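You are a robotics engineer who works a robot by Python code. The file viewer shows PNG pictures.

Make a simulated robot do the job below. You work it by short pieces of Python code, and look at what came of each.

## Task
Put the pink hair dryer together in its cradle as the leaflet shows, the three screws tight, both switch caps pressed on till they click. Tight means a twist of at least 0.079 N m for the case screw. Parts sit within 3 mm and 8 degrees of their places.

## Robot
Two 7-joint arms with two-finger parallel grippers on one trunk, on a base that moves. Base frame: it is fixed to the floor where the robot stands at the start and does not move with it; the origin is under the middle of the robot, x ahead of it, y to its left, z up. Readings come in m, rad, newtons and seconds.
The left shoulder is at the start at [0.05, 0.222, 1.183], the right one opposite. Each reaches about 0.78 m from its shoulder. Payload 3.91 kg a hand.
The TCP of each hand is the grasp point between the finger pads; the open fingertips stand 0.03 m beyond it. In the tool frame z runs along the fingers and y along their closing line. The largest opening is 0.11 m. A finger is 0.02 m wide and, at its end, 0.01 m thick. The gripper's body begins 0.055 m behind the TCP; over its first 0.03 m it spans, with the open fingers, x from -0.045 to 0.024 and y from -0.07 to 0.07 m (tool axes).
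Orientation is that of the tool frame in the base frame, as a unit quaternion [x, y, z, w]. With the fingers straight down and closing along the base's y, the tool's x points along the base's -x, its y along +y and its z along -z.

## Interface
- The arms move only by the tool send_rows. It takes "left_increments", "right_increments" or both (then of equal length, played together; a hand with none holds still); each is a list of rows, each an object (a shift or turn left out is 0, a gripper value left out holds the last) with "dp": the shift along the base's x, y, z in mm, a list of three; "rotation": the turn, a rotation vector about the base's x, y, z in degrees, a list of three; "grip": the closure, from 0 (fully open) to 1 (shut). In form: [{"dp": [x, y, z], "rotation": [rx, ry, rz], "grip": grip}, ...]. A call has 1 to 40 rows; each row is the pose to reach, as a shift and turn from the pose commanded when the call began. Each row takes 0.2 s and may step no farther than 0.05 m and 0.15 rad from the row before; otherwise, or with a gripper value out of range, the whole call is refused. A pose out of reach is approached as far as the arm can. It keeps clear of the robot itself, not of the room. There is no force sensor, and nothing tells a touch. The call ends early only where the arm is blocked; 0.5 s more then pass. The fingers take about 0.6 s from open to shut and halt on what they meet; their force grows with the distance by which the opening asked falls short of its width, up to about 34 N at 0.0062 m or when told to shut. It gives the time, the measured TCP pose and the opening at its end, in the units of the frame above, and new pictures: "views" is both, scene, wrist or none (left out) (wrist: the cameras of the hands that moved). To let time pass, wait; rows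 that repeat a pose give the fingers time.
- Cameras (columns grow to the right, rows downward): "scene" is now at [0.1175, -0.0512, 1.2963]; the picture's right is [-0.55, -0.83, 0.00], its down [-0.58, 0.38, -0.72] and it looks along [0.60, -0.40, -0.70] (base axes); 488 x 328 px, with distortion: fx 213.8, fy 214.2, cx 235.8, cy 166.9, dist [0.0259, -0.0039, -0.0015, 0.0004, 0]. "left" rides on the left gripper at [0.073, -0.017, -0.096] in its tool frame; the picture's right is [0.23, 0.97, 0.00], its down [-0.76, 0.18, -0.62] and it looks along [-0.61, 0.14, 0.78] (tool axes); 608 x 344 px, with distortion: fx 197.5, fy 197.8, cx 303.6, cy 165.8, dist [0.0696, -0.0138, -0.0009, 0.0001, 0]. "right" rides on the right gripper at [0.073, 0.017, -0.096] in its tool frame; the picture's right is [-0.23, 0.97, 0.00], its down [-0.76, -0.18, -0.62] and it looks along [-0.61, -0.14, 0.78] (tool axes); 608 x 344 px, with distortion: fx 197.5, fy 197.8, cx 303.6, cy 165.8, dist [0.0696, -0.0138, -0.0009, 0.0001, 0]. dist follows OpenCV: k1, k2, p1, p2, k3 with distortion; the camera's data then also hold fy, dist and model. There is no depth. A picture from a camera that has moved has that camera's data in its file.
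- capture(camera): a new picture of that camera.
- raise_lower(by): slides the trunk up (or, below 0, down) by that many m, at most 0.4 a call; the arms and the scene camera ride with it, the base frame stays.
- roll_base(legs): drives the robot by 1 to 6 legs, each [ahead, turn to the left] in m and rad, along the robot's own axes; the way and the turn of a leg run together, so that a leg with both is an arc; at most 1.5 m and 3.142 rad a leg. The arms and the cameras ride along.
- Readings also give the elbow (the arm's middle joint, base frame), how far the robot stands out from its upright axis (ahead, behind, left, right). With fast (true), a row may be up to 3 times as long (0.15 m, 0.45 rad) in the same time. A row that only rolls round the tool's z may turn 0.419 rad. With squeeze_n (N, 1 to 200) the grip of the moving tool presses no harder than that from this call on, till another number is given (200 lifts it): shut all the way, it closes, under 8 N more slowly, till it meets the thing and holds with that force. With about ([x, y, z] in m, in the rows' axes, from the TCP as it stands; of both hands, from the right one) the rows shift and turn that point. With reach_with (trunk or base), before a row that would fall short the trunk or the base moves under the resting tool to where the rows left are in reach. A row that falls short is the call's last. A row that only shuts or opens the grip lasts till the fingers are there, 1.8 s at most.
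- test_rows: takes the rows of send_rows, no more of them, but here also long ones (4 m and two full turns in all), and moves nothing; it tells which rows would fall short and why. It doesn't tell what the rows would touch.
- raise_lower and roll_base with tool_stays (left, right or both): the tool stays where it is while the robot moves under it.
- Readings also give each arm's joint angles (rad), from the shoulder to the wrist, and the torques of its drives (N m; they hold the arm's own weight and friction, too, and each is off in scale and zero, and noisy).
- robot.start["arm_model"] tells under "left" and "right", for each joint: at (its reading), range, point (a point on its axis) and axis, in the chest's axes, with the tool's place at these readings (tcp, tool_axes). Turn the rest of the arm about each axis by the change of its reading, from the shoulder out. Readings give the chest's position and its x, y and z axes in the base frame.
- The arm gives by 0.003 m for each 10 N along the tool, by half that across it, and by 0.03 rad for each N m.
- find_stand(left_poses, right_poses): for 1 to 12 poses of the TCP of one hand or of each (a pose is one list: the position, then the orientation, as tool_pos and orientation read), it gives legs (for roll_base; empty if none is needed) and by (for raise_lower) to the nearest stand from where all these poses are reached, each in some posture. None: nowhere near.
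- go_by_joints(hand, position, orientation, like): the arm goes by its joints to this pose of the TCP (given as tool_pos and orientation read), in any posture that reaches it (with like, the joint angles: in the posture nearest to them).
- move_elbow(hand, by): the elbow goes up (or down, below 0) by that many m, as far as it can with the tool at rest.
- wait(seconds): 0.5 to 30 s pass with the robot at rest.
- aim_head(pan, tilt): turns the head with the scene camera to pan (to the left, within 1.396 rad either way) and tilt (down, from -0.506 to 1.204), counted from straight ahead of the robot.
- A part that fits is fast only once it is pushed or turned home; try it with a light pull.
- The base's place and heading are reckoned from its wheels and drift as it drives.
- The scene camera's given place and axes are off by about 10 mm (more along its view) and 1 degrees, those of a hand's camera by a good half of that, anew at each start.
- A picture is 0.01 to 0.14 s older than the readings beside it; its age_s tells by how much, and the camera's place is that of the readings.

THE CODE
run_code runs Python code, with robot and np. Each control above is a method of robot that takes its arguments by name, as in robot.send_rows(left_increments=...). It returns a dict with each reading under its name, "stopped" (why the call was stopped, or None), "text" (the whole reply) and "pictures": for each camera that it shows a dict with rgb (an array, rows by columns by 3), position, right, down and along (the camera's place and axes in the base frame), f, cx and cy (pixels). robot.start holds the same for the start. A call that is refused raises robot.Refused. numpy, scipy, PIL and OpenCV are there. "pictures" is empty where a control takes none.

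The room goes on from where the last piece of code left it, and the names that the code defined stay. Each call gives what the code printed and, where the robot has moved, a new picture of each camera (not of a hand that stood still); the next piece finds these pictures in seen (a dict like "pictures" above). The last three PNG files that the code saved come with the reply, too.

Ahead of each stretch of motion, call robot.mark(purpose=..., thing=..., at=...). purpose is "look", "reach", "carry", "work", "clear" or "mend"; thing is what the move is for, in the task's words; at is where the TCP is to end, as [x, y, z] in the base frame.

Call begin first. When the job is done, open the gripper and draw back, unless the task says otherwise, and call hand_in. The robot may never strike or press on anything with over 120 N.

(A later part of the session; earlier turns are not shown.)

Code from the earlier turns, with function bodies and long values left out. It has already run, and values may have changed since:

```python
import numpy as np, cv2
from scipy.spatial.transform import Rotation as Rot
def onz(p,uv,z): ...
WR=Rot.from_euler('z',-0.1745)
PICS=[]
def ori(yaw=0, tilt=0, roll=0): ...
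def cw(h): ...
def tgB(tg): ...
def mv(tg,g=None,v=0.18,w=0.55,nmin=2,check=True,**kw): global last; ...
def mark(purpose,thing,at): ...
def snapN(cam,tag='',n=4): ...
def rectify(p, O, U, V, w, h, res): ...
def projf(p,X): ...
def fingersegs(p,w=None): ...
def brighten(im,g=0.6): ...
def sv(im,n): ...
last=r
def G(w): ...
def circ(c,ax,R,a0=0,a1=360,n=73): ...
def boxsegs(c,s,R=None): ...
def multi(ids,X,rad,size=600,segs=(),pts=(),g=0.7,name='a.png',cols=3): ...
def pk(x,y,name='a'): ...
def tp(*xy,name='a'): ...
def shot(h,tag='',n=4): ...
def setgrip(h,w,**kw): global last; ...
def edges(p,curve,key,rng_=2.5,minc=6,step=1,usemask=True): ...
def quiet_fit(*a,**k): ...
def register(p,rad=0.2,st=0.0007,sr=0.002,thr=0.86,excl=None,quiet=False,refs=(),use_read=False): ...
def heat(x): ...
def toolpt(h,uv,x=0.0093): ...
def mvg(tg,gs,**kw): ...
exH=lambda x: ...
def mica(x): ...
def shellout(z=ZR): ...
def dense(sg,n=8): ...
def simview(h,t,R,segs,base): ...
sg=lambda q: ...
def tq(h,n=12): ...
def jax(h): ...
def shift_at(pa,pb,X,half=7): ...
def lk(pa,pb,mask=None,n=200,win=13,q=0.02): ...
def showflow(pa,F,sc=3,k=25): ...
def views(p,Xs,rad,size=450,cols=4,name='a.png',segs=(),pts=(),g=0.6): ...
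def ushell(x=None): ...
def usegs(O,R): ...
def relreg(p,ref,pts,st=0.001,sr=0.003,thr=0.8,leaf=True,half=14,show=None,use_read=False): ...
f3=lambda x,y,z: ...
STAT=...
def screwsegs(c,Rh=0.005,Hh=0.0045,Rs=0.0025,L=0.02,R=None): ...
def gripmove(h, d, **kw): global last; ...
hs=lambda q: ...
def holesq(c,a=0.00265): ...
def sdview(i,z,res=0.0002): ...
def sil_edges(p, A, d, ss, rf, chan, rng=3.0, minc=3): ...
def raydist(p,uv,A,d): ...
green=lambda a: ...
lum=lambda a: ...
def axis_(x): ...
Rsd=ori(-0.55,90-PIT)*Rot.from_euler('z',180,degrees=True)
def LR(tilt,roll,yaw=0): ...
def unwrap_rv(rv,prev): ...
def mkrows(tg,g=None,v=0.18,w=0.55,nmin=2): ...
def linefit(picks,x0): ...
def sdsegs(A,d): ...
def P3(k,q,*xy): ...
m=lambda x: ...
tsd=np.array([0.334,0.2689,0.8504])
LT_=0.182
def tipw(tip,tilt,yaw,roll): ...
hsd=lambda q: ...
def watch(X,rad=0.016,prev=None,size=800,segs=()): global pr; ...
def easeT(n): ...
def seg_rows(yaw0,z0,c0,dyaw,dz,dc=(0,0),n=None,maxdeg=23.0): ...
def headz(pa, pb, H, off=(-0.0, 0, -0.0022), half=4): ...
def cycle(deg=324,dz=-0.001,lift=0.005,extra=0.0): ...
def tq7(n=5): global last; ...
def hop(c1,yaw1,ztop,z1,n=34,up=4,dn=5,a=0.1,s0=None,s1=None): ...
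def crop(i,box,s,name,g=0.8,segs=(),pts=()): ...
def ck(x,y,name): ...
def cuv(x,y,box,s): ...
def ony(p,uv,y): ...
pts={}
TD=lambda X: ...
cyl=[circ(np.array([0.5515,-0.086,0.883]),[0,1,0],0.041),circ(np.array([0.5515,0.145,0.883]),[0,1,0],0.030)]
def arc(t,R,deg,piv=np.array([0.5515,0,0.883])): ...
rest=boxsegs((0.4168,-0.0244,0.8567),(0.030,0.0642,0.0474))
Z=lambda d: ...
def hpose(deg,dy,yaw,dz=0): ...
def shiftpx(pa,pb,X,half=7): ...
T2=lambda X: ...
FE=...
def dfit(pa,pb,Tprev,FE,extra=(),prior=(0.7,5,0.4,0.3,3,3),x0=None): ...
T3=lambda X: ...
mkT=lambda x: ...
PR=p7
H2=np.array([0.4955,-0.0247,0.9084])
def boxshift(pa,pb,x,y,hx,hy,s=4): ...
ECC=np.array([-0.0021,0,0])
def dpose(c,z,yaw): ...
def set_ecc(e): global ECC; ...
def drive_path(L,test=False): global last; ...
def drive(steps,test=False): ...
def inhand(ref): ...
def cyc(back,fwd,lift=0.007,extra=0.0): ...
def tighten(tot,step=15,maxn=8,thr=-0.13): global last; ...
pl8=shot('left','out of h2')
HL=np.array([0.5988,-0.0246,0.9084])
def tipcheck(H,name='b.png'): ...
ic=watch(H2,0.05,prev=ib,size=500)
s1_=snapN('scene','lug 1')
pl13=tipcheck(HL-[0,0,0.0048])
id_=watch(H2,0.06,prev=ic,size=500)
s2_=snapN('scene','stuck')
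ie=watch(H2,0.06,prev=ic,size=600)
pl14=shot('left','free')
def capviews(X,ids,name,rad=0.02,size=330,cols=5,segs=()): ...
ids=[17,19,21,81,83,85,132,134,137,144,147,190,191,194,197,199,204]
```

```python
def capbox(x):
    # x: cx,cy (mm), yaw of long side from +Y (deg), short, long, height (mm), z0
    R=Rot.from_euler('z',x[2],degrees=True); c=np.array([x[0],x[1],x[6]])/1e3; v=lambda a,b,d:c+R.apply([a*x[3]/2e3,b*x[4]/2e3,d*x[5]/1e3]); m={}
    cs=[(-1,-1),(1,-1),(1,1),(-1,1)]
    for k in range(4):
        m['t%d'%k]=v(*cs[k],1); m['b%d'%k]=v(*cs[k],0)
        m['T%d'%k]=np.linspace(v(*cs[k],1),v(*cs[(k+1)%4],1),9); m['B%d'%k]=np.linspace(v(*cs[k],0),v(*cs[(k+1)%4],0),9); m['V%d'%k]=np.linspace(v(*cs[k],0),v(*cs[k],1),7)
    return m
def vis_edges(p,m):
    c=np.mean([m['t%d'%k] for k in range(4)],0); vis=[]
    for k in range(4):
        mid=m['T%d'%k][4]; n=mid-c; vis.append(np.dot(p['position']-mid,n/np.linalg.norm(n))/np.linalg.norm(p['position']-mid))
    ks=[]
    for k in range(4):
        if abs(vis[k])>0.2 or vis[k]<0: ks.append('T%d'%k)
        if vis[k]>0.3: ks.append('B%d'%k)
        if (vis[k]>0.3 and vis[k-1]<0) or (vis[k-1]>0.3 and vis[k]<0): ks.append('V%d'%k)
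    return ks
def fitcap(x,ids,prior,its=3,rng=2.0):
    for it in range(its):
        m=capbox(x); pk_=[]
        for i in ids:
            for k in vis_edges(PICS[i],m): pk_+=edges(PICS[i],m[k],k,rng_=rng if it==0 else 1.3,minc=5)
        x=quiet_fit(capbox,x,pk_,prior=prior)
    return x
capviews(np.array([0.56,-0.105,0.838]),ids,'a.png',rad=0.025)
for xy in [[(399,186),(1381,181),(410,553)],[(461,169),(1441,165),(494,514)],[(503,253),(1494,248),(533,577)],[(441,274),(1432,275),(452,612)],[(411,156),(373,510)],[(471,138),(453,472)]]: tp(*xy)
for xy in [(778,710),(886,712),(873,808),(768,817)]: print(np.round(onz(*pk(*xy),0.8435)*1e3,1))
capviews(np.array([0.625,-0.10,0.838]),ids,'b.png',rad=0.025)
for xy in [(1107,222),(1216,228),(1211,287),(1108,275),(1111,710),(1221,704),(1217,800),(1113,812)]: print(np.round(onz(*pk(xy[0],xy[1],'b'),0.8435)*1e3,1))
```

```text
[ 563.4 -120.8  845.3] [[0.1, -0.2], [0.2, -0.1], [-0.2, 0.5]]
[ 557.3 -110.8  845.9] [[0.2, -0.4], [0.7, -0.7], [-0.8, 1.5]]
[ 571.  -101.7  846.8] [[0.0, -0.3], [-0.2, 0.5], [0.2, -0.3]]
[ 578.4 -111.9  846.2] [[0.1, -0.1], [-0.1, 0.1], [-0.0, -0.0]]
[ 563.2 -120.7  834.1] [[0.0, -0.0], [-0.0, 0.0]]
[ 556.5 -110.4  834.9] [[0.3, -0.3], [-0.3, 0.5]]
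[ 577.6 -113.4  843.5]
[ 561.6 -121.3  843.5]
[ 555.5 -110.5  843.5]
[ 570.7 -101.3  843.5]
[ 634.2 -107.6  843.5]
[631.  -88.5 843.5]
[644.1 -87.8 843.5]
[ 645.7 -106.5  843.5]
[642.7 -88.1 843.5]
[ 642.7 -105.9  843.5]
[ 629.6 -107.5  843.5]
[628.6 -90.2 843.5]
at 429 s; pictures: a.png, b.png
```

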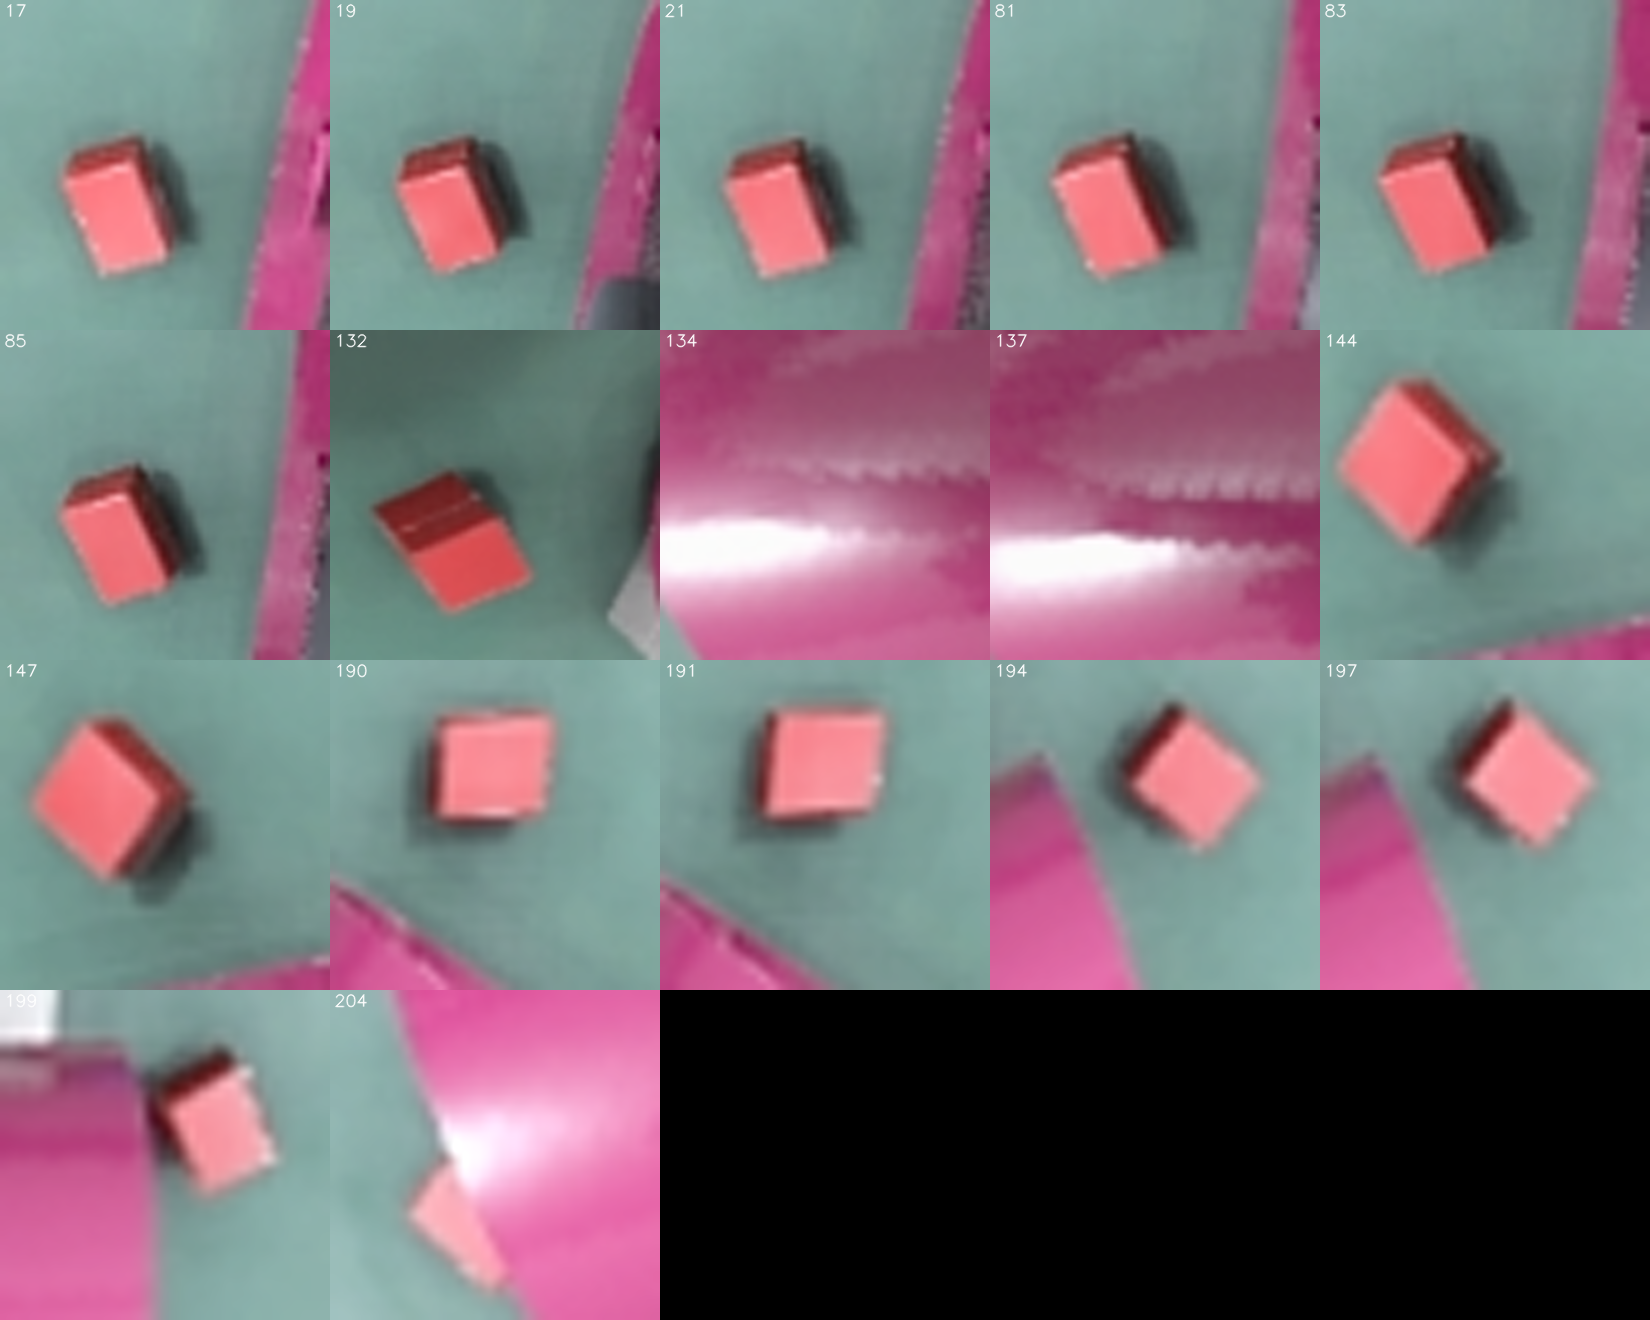

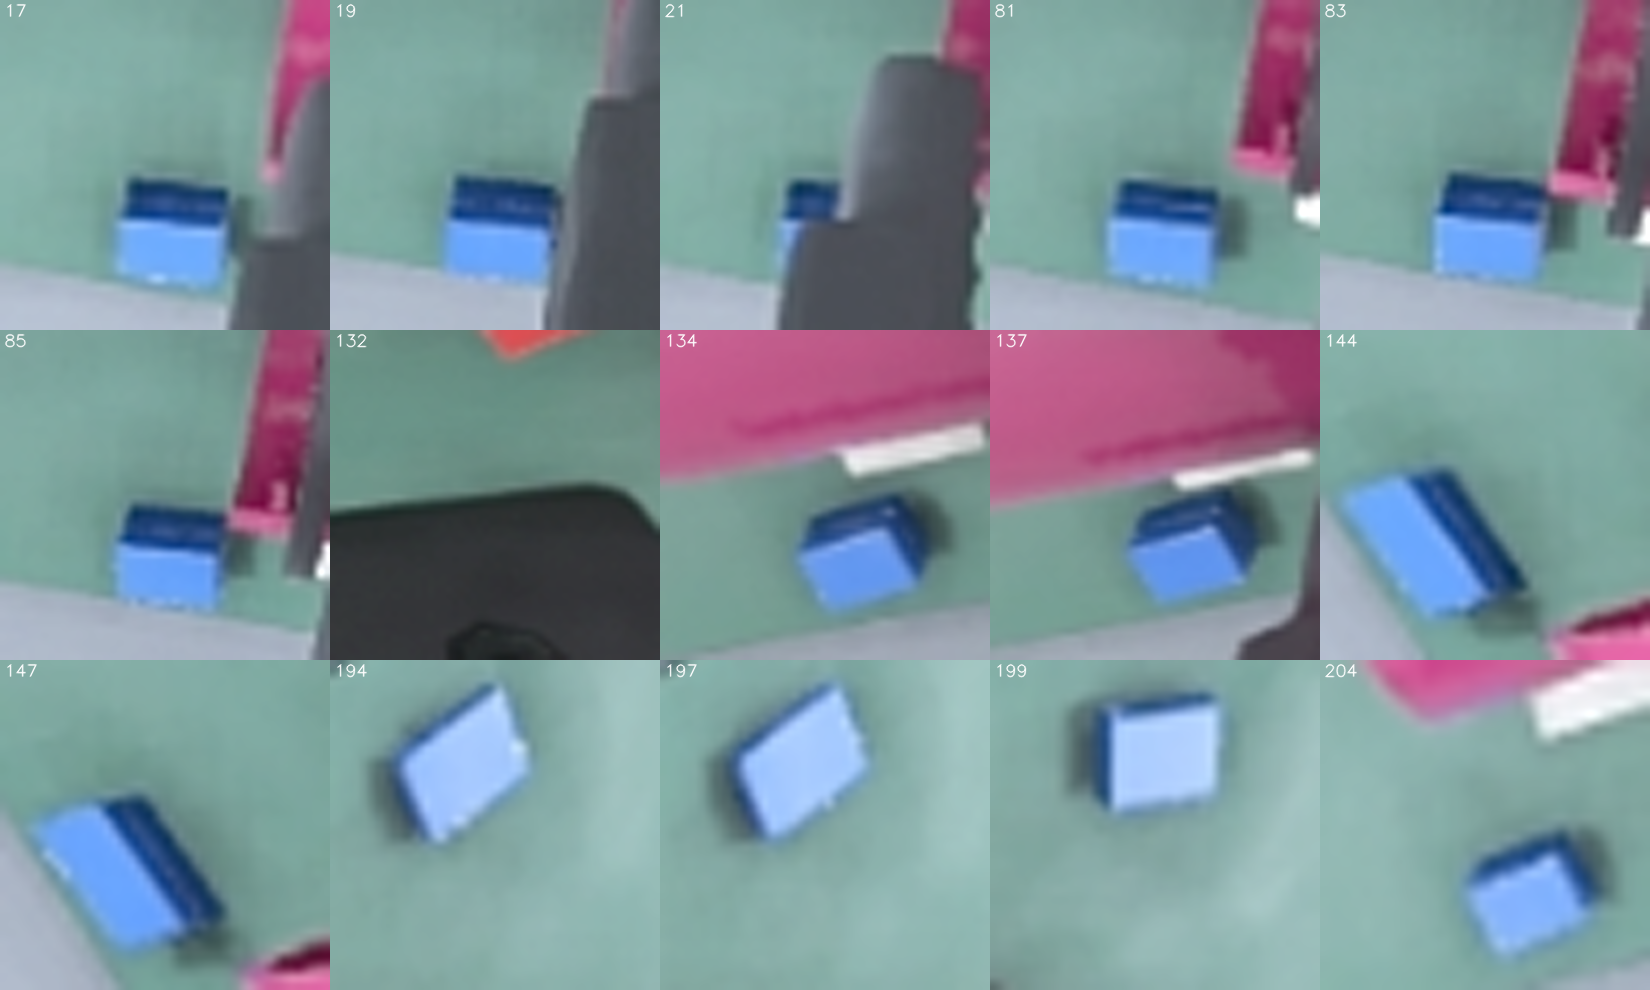

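```python
idsR=[17,19,21,81,83,85,132,144,147,190,191,194,197]; idsB=[17,81,83,85,134,137,144,147,194,197,199,204]
xR=fitcap([567.5,-111.3,-58.5,12.4,17,12.5,833.3],idsR,[3,3,6,2,2,2,1])
xB=fitcap([636,-98,5,xR[3],xR[4],xR[5],833.3],idsB,[3,3,6,1,1,1,1],rng=2.5,its=4)
csegs=lambda x:[v for k,v in capbox(x).items() if k[0] in 'TBV']
capviews(np.array([xR[0]/1e3,xR[1]/1e3,0.84]),[19,83,132,147,191,197],'a.png',rad=0.017,size=400,cols=3,segs=csegs(xR))
capviews(np.array([xB[0]/1e3,xB[1]/1e3,0.84]),[17,83,134,147,197,204],'b.png',rad=0.017,size=400,cols=3,segs=csegs(xB))
p=PICS[200]; n=np.array([0.5,0,0.866]); 
im=[rectify(PICS[i],(0.6745+0.577*0.075,0.39,0.8338+0.075),(0,-1,0),-n,0.40,0.09,0.00025) for i in (200,190,194)]
sv(brighten(np.vstack(im),0.9),'c.png')
```

```text
fit [ 567.12 -111.53  -61.28   12.78   17.68   12.42  834.27] sd [0.04 0.03 0.31 0.07 0.06 0.13 0.12]  n 370 med 0.2
fit [ 567.15 -111.63  -61.54   12.81   17.72   12.33  834.37] sd [0.04 0.03 0.29 0.07 0.06 0.13 0.11]  n 377 med 0.2
fit [ 567.16 -111.63  -61.5    12.82   17.72   12.3   834.4 ] sd [0.04 0.03 0.29 0.07 0.06 0.13 0.12]  n 374 med 0.2
fit [636.14 -97.21   5.78  12.69  17.3   12.43 833.36] sd [0.09 0.07 0.5  0.13 0.12 0.19 0.18]  n 283 med 0.4
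fit [636.07 -97.15   5.4   12.45  17.71  12.76 833.21] sd [0.08 0.06 0.5  0.12 0.1  0.18 0.18]  n 269 med 0.3
fit [636.1  -97.18   5.64  12.49  17.7   12.71 833.2 ] sd [0.08 0.06 0.5  0.12 0.11 0.18 0.18]  n 265 med 0.3
fit [636.12 -97.18   5.75  12.5   17.72  12.68 833.2 ] sd [0.08 0.06 0.49 0.12 0.11 0.18 0.18]  n 264 med 0.3
at 429 s; pictures: a.png, b.png, c.png
```

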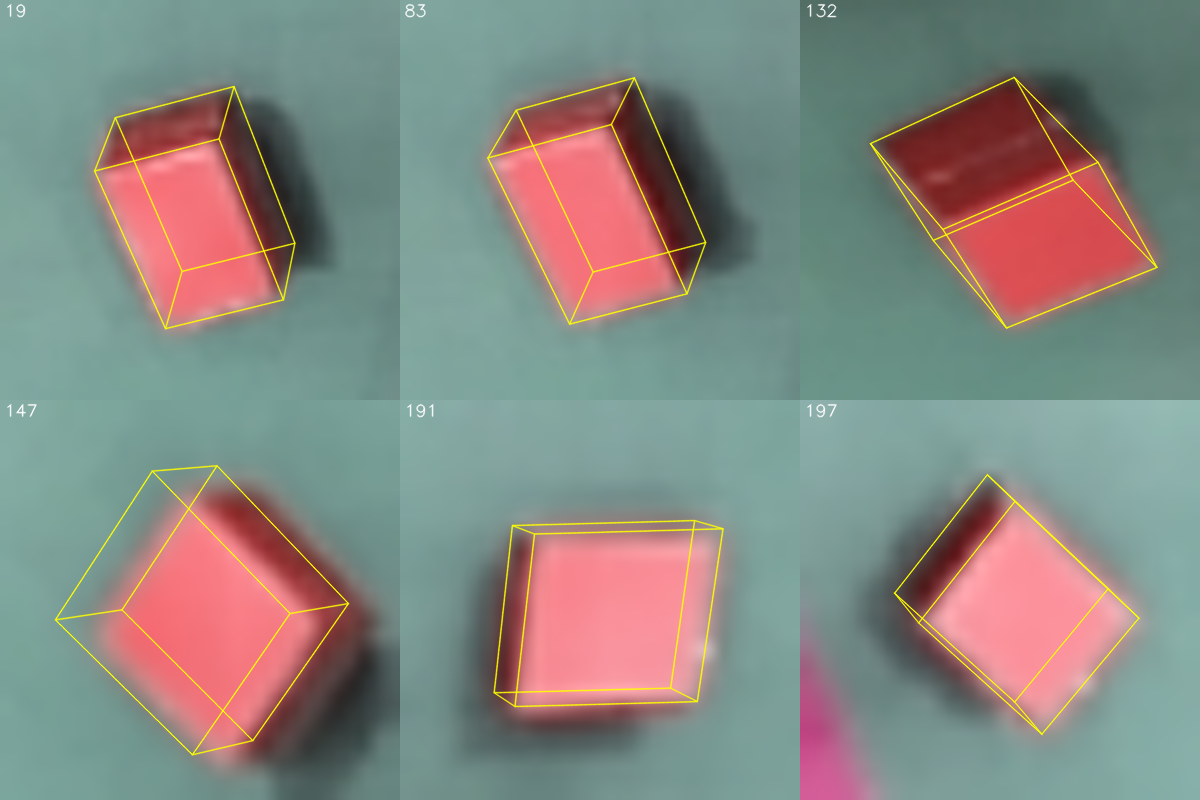

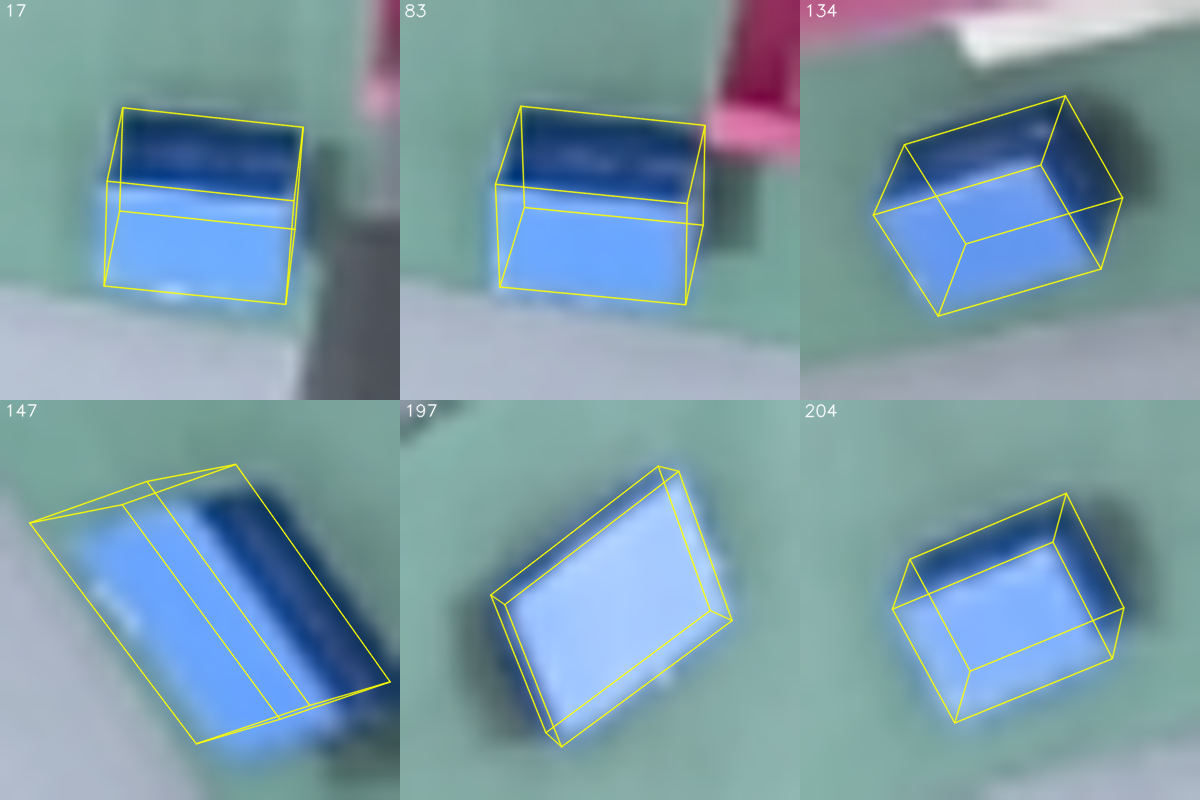

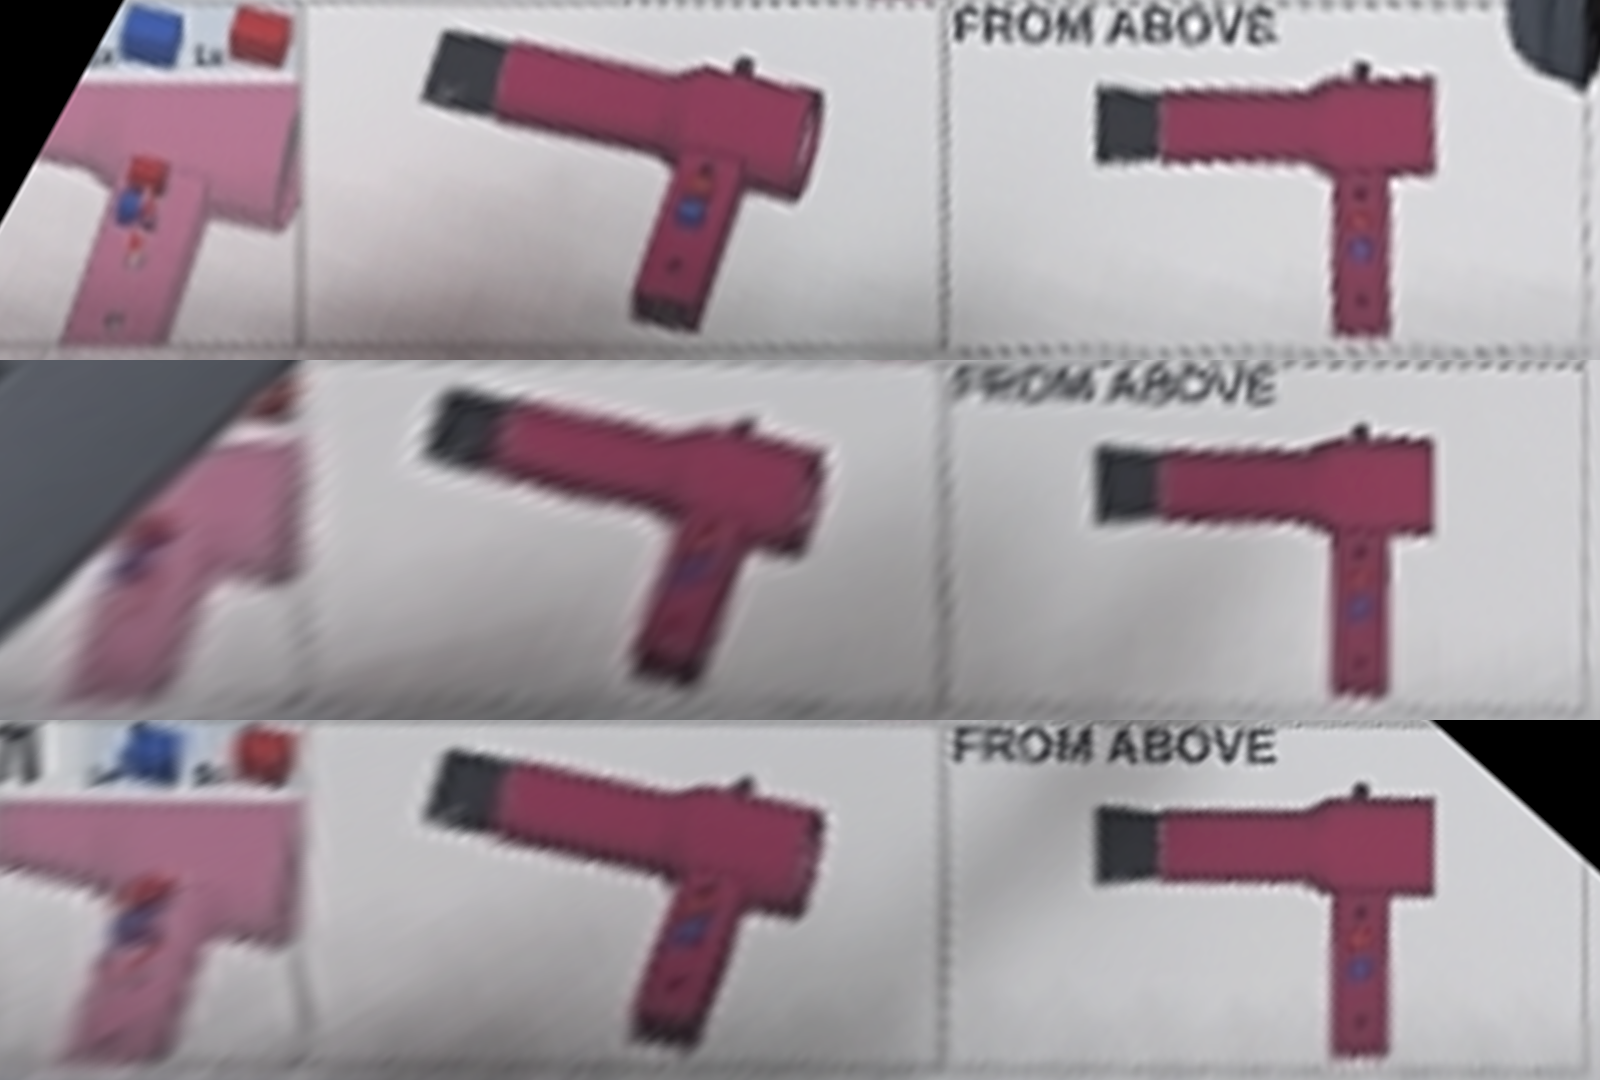

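```python
print(len(STAT),STAT[:3] if isinstance(STAT,list) else STAT)
p=PICS[163]; t,R=PICS[162]['T']
def handpts(w):
    P=[]
    for sg in(-1,1):
        for z in np.arange(-55,30.1,2.5):
            th=11 if z>8 else 19 if z>-35 else 28
            hw=10 if z>-35 else 14
            for x in(-hw,0,hw):
                for y in(w/2,w/2+th): P.append([x,sg*y,z])
    for x in np.linspace(-45,24,12):
        for y in np.linspace(-70,70,24):
            for z in(-55,-70,-85): P.append([x,y,z])
    for x in(53,73,93):
        for y in(-5,17,39):
            for z in(-76,-96,-116): P.append([x,y,z])
    return np.array(P)/1e3
def clear_barrel(t,R,w):
    P=t+R.apply(handpts(w)); r=np.hypot(P[:,0]-0.5515,P[:,2]-0.883)-0.041; a=-0.0865-P[:,1]
    d=np.where((r<0)&(a<0),np.maximum(r,a),np.hypot(np.maximum(r,0),np.maximum(a,0))); k=np.argmin(d); return round(d[k]*1e3,1),np.round(handpts(w)[k]*1e3),round(P[:,2].min()*1e3,1)
for yaw,w in((-61.5,27),(118.5,27),(28.5,21)):
    for tl in(0,-8,-12,-16,-20,-25,15,25):
        R=ori(yaw,tl); t=np.array([0.5672,-0.1116,0.8415])-R.apply([0,0,0.0225]); print(yaw,tl,clear_barrel(t,R,w))
```

```text
23 [array([ 0.4058, -0.2369,  0.857 ]), array([ 0.4512, -0.2363,  0.857 ]), array([ 0.4967, -0.2368,  0.857 ])]
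-61.5 0 (np.float64(-0.9), array([ 24.,  15., -55.]), np.float64(834.0))
-61.5 -8 (np.float64(4.8), array([10., 32., -5.]), np.float64(832.7))
-61.5 -12 (np.float64(6.7), array([10., 32., -2.]), np.float64(832.1))
-61.5 -16 (np.float64(8.2), array([10., 32.,  2.]), np.float64(831.5))
-61.5 -20 (np.float64(8.9), array([10., 24., 15.]), np.float64(831.0))
-61.5 -25 (np.float64(9.5), array([10., 24., 18.]), np.float64(830.5))
-61.5 15 (np.float64(-13.8), array([ 24.,   3., -55.]), np.float64(831.7))
-61.5 25 (np.float64(-27.8), array([ 93.,  39., -76.]), np.float64(830.5))
118.5 0 (np.float64(-5.0), array([-39.,  -3., -55.]), np.float64(834.0))
118.5 -8 (np.float64(-11.9), array([-45., -15., -55.]), np.float64(832.7))
118.5 -12 (np.float64(-16.0), array([-45., -15., -55.]), np.float64(832.1))
118.5 -16 (np.float64(-20.3), array([-45., -15., -55.]), np.float64(831.5))
118.5 -20 (np.float64(-25.0), array([-45., -21., -55.]), np.float64(831.0))
118.5 -25 (np.float64(-31.3), array([-45., -21., -55.]), np.float64(830.5))
118.5 15 (np.float64(5.5), array([-45.,  -3., -55.]), np.float64(831.7))
118.5 25 (np.float64(9.5), array([-10., -24.,  18.]), np.float64(830.5))
28.5 0 (np.float64(-15.4), array([-14.,  38., -42.]), np.float64(834.0))
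28.5 -8 (np.float64(-19.2), array([-14.,  38., -35.]), np.float64(832.7))
28.5 -12 (np.float64(-17.9), array([-14.,  38., -35.]), np.float64(832.1))
28.5 -16 (np.float64(-17.0), array([  0.,  38., -40.]), np.float64(831.5))
28.5 -20 (np.float64(-18.5), array([  0.,  38., -38.]), np.float64(831.0))
28.5 -25 (np.float64(-19.5), array([  0.,  38., -35.]), np.float64(830.5))
28.5 15 (np.float64(-8.1), array([-14.,  38., -35.]), np.float64(831.7))
28.5 25 (np.float64(-3.2), array([-14.,  38., -35.]), np.float64(830.5))
at 429 s; pictures: none, as the robot has not moved
```

```python
sv(np.vstack([np.hstack([brighten(PICS[i]['rgb'],0.8) for i in (139,140)]),np.hstack([brighten(PICS[i]['rgb'],0.8) for i in (142,143)])]),'a.png')
sv(np.hstack([cv2.resize(brighten(PICS[i]['rgb'],0.8)[170:310,0:170],None,fx=4.5,fy=4.5,interpolation=cv2.INTER_CUBIC) for i in (106,202)]),'b.png')
print(np.round(PICS[142]['T'][0],4),np.round(PICS[142]['cmd'][0],4))
```

```text
[0.3338 0.2691 0.8507] [0.334  0.2689 0.8504]
at 429 s; pictures: a.png, b.png
```

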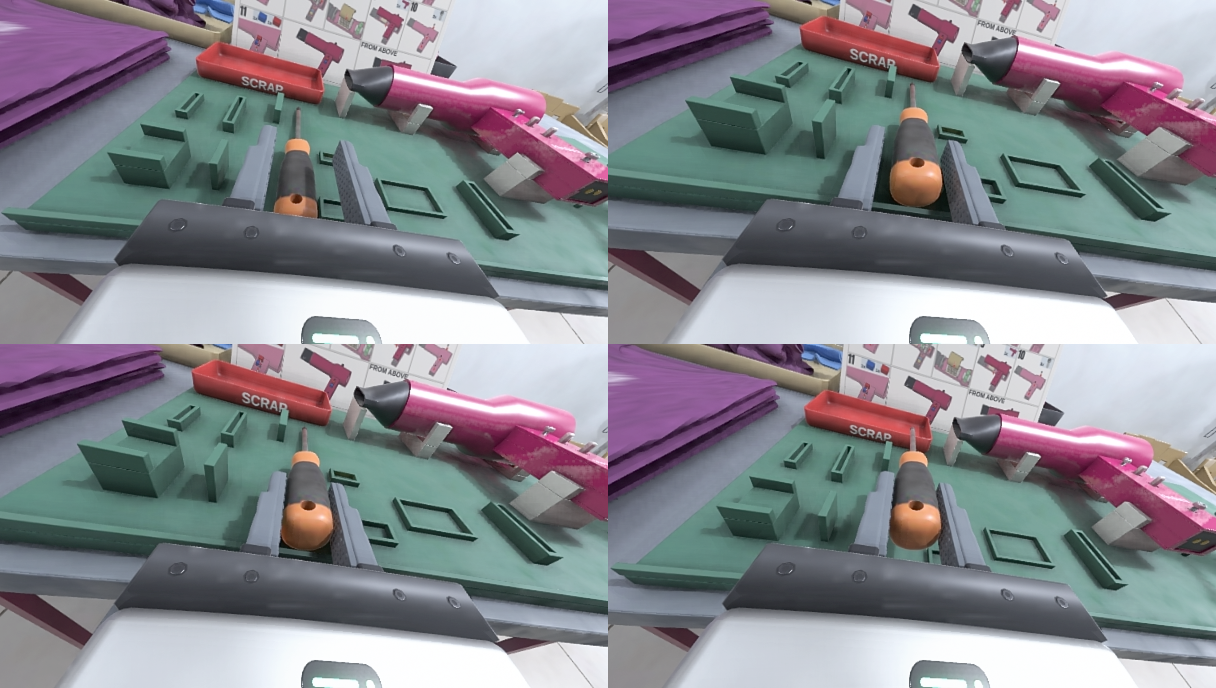

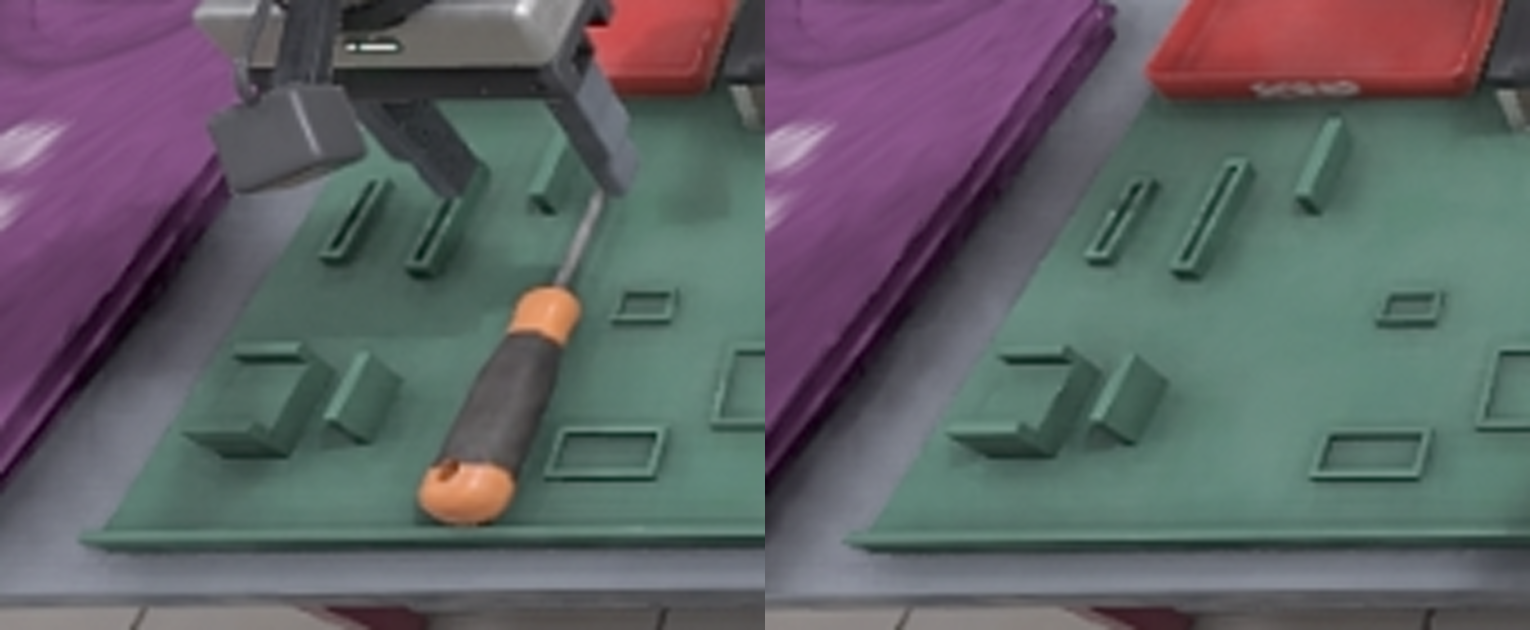

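```python
Rsd2=Rsd*Rot.from_euler('y',0.7,degrees=True); print(np.round((Rsd2.apply(ECC+[0,0,LT_])-Rsd.apply([0,0,LT_]))*1e3,2))
seqRet=[tipw((0.598,-0.02,0.945),0,0,29.4),tipw((0.585,0.10,0.955),8,0,36),tipw((0.57,0.24,0.94),20,0,55),tipw((0.655,0.28,0.897),46,0,120),tipw((0.655,0.29,0.897),66,0,165),tipw((0.57,0.285,0.905),83,0,180),(tsd+[0.004,0.002,0.045],Rsd2),(tsd+[0,0,0.012],Rsd2,0.08)]
seqRet[0]=(seqRet[0][0],seqRet[0][1],0.08)
CAPR=np.array([0.5672,-0.1116,0.8435]); Rgr=ori(-61.5,-10); tgr=CAPR-Rgr.apply([0,0,0.0229]); print(tgr,clear_barrel(tgr,Rgr,26))
th,Rh=cw('right')
seqR=[(th-Rh.apply([0,0,0.045]),Rh,0.1),((0.39,-0.075,0.975),ori(-8,14)),((0.50,-0.15,0.975),ori(-38,0)),(tgr-Rgr.apply([0,0,0.085])+[0,-0.006,0],Rgr),(tgr-Rgr.apply([0,0,0.035]),Rgr,0.1)]
rows=mkrows(tgB({'left':seqRet,'right':seqR}),v=0.2,w=0.68); print(len(rows['left_increments']),robot.test_rows(**rows)['text'])
def steps(rs):
    P=np.array([[0,0,0]]+[r['dp'] for r in rs]); Q=Rot.from_rotvec(np.radians([[0,0,0]]+[r['rotation'] for r in rs])); return np.linalg.norm(np.diff(P,axis=0),axis=1).max(),(Q[1:]*Q[:-1].inv()).magnitude().max()
print(steps(rows['left_increments']),steps(rows['right_increments']))
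def rowposes(h,rs):
    t,R=cw(h); return [(t+WR.inv().apply(np.array(r['dp'])/1e3),WR.inv()*Rot.from_rotvec(np.radians(r['rotation']))*WR*R) for r in rs]
for (tl_,Rl),(t_,R_) in list(zip(rowposes('left',rows['left_increments']),rowposes('right',rows['right_increments'])))[::2]:
    print(np.round(tl_*1e3),np.round((tl_+Rl.apply([0,0,LT_]))*1e3),'|',np.round(t_*1e3),clear_barrel(t_,R_,40)[::2])
```

```text
[ 0.02 -0.    0.12]
[ 0.5691 -0.1151  0.8661] (np.float64(5.4), array([10., 32.,  0.]), np.float64(834.8))
33 every row is in reach
(np.float64(39.24386453158705), np.float64(0.13342913940739629)) (np.float64(17.795637061208975), np.float64(0.0605051660081109))
[ 597.  -23. 1100.] [597. -23. 918.] | [375. -25. 905.] (np.float64(115.6), np.float64(873.6))
[ 598.  -19. 1127.] [598. -19. 945.] | [369. -25. 920.] (np.float64(121.6), np.float64(888.6))
[ 574.   56. 1132.] [590.  56. 951.] | [363. -25. 937.] (np.float64(129.8), np.float64(905.3))
[ 549.  130. 1130.] [582. 131. 951.] | [370. -41. 954.] (np.float64(127.0), np.float64(922.0))
[ 522.  202. 1118.] [574. 204. 943.] | [386. -68. 970.] (np.float64(116.3), np.float64(938.8))
[ 509.  244. 1102.] [579. 249. 934.] | [407. -86. 975.] (np.float64(97.6), np.float64(943.3))
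[ 513.  253. 1082.] [599. 264. 922.] | [ 430. -102.  975.] (np.float64(76.1), np.float64(943.4))
[ 517.  262. 1063.] [619. 274. 913.] | [ 453. -118.  975.] (np.float64(56.8), np.float64(943.6))
[ 520.  271. 1044.] [638. 279. 905.] | [ 476. -134.  975.] (np.float64(47.1), np.float64(944.2))
[ 524.  279. 1025.] [654. 280. 897.] | [ 499. -149.  975.] (np.float64(46.5), np.float64(945.0))
[ 514.  283. 1008.] [657. 288. 895.] | [ 520. -146.  968.] (np.float64(34.1), np.float64(937.8))
[503. 286. 992.] [657. 292. 896.] | [ 541. -142.  962.] (np.float64(26.9), np.float64(930.5))
[492. 289. 975.] [656. 291. 897.] | [ 561. -137.  955.] (np.float64(24.4), np.float64(923.4))
[440. 288. 949.] [615. 289. 900.] | [ 576. -133.  945.] (np.float64(23.6), np.float64(913.7))
[373. 281. 917.] [554. 280. 899.] | [ 574. -128.  928.] (np.float64(14.4), np.float64(896.6))
[336. 270. 881.] [518. 268. 872.] | [ 573. -123.  911.] (np.float64(8.8), np.float64(879.5))
[334. 269. 862.] [516. 267. 853.] | [ 572. -120.  901.] (np.float64(6.0), np.float64(869.2))
at 429 s; pictures: scene
```

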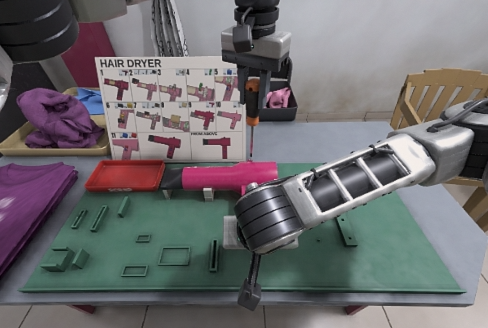

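```python
seqRet2=seqRet[:-1]+[(tsd+[0,0,0.012],Rsd2,0.08),(tsd+[0,0,0.0005],Rsd2,0.035)]
mark('carry','screwdriver: back to its place',tsd)
rows=mkrows(tgB({'left':seqRet2}),v=0.2,w=0.68); print(len(rows['left_increments']),steps(rows['left_increments']))
mv({'left':seqRet2},v=0.2,w=0.68)
pl15=shot('left','screwdriver down')
sv(np.hstack([cv2.resize(brighten(PICS[i]['rgb'],0.8)[20:240,150:470],None,fx=2.5,fy=2.5,interpolation=cv2.INTER_CUBIC) for i in (142,pl15['id'])]),'a.png')
```

```text
35 (np.float64(38.86142610796778), np.float64(0.13212884876709052))
t 436.6 stopped None
  left [0.3315 0.2684 0.8516] err mm [-2.5 -0.5  0.7] deg [-0.22  0.5   0.25] w 0.0314 
    q [0.503, 1.131, -2.07, 2.11, -1.372, -1.665, -0.908] tq [1.83, 5.39, 0.99, 3.72, -0.61, -0.57, 0.03]
pic 205 left screwdriver down
at 437 s; pictures: scene, left, a.png
```

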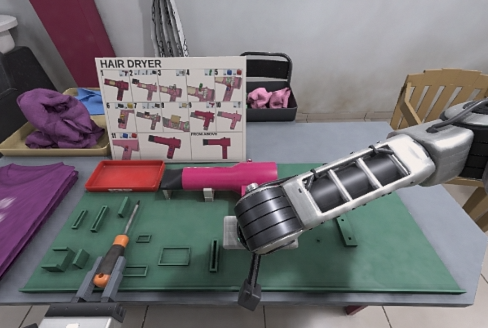

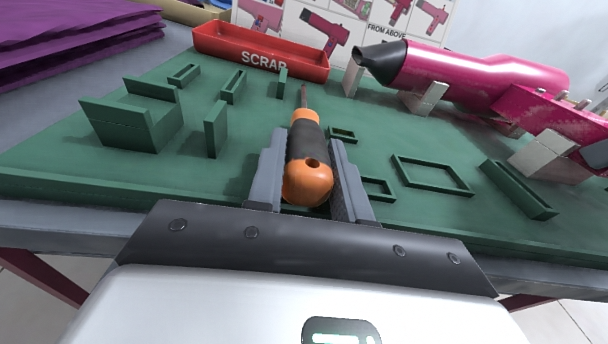

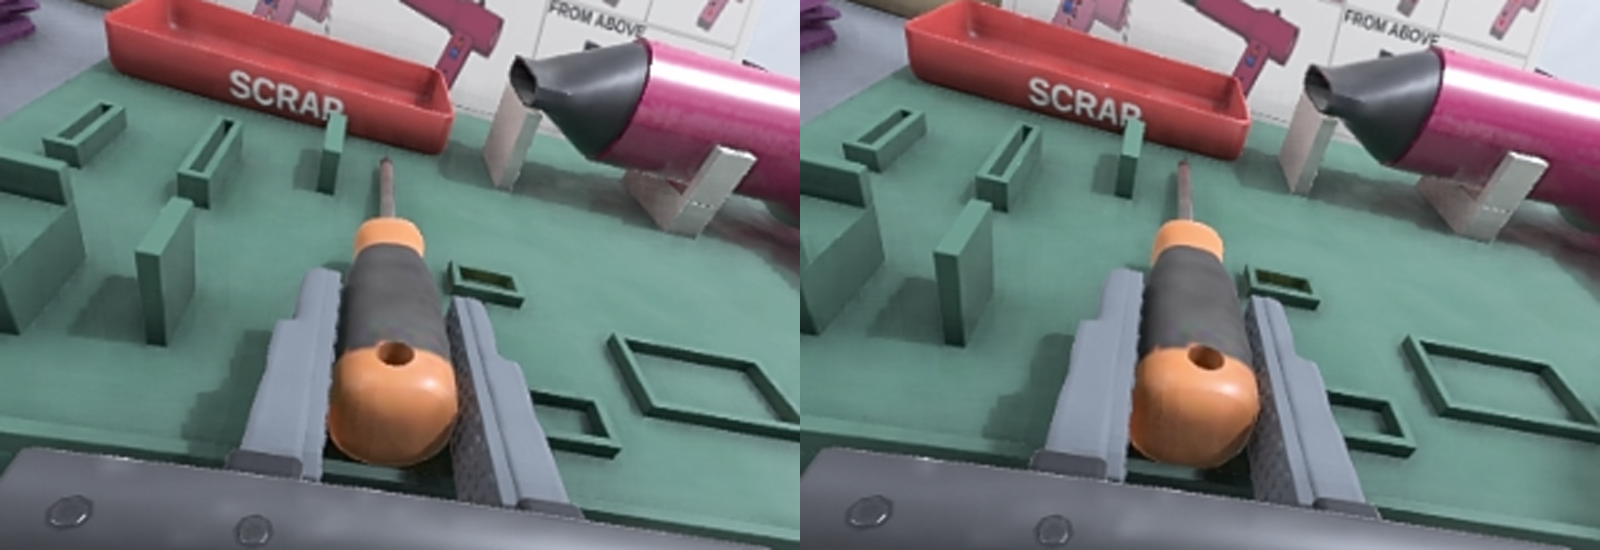

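```python
mark('clear','screwdriver',tsd)
setgrip('left',0.047)
pl16=shot('left','screwdriver let go')
sv(np.hstack([cv2.resize(brighten(PICS[i]['rgb'],0.8)[20:240,150:470],None,fx=2,fy=2,interpolation=cv2.INTER_CUBIC) for i in (140,pl16['id'])]),'c.png')
mark('clear','hair dryer handle',seqR[0][0])
setgrip('right',0.060,squeeze_n=200)
pr2=shot('right','handle let go')
hb=boxsegs((0.444,-0.0240,0.8831),(0.142,0.048,0.032))
crop(pr2['id'],(255,95,365,235),6,'a.png',segs=rest+hb,g=0.6)
```

```text
t 437.1 stopped None
  left [0.3318 0.2685 0.8514] err mm [-2.2 -0.4  0.5] deg [-0.14  0.51  0.16] w 0.0475 
    q [0.504, 1.131, -2.07, 2.11, -1.37, -1.663, -0.908] tq [1.9, 4.92, 0.77, 3.5, -0.76, -0.83, 0.07]
pic 206 left screwdriver let go
t 437.7 stopped None
  right [ 0.3758 -0.0239  0.9028] err mm [-0.3  1.   0.9] deg [-0.04 -0.03 -0.12] w 0.0598 
    q [1.368, 0.319, -1.806, 2.234, 0.908, -1.592, 1.967] tq [10.31, -1.26, 4.9, 1.11, -0.45, -0.17, 0.06]
pic 207 right handle let go
at 438 s; pictures: scene, right, left, c.png, a.png
```

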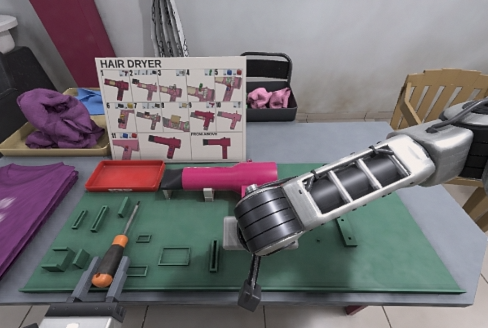

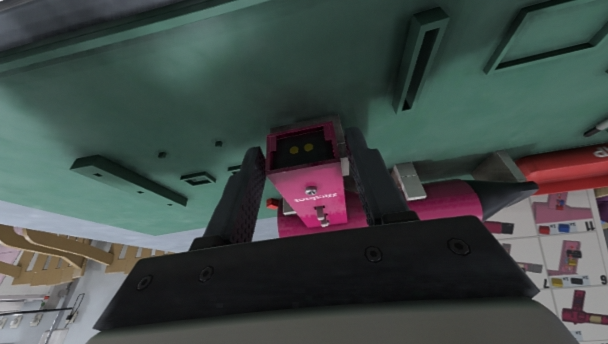

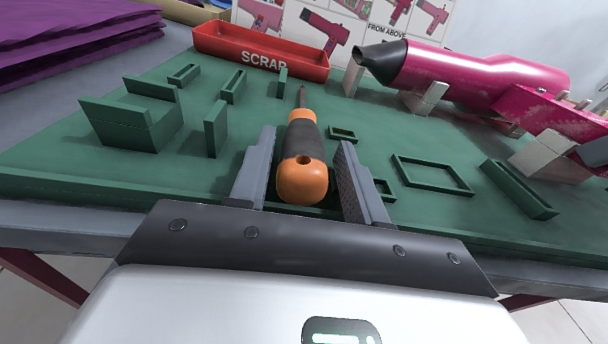

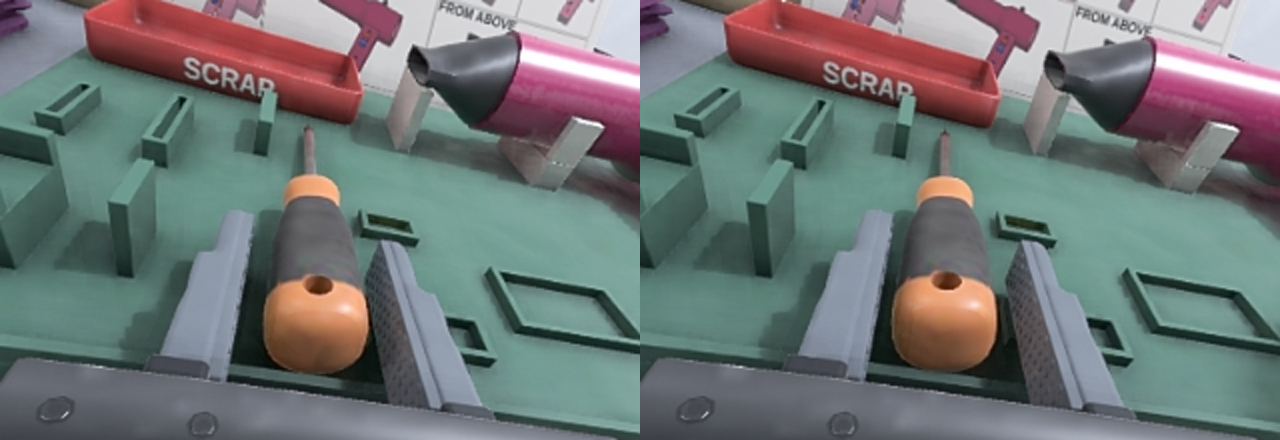

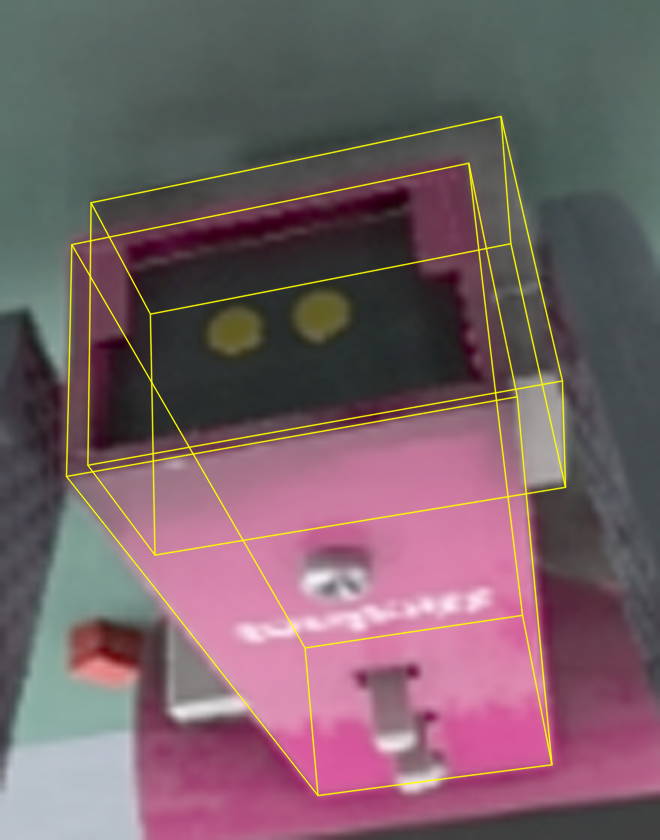

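```python
mark('reach','red switch cap',tgr)
mvg({'right':seqR},(0.3,0.65),g={'right':G(0.026)},v=0.17,w=0.55)
pc1=shot('right','over red cap'); register(pc1,rad=0.25)
def capfit1(p,x,prior=(3,3,4,.01,.01,.01,.01)):
    return fitcap(x,[p['id']],list(prior),its=3,rng=3)
xR1=capfit1(pc1,xR)
crop(pc1['id'],(200,20,420,240),5,'a.png',segs=csegs(xR1)+cyl+fingersegs(pc1)+fingersegs(dict(T=(tgr,Rgr),w=0.026)))
```

```text
t 441.7 stopped None
  right [ 0.5727 -0.119   0.9016] err mm [0.7 1.5 1.1] deg [ 0.06  0.4  -0.26] w 0.0261 
    q [1.299, 0.503, -1.456, 1.333, 1.515, -1.447, 1.888] tq [15.19, -0.25, 5.98, 0.48, 0.11, 0.17, -0.03]
pic 208 right over red cap
reg 208 n 6 0 med 0.59 0.00 T-cmd mm [0.38 0.18 0.31] deg [ 0.04  0.25 -0.08]
fit [ 566.79 -111.4   -57.69   12.82   17.72   12.3   834.4 ] sd [0.12 0.11 1.25 0.01 0.01 0.01 0.01]  n 15 med 0.3
fit [ 566.88 -111.49  -56.23   12.82   17.72   12.3   834.4 ] sd [0.12 0.12 1.25 0.01 0.01 0.01 0.01]  n 16 med 0.4
fit [ 566.87 -111.5   -56.13   12.82   17.72   12.3   834.4 ] sd [0.11 0.12 1.26 0.01 0.01 0.01 0.01]  n 16 med 0.35
at 442 s; pictures: scene, right, a.png
```

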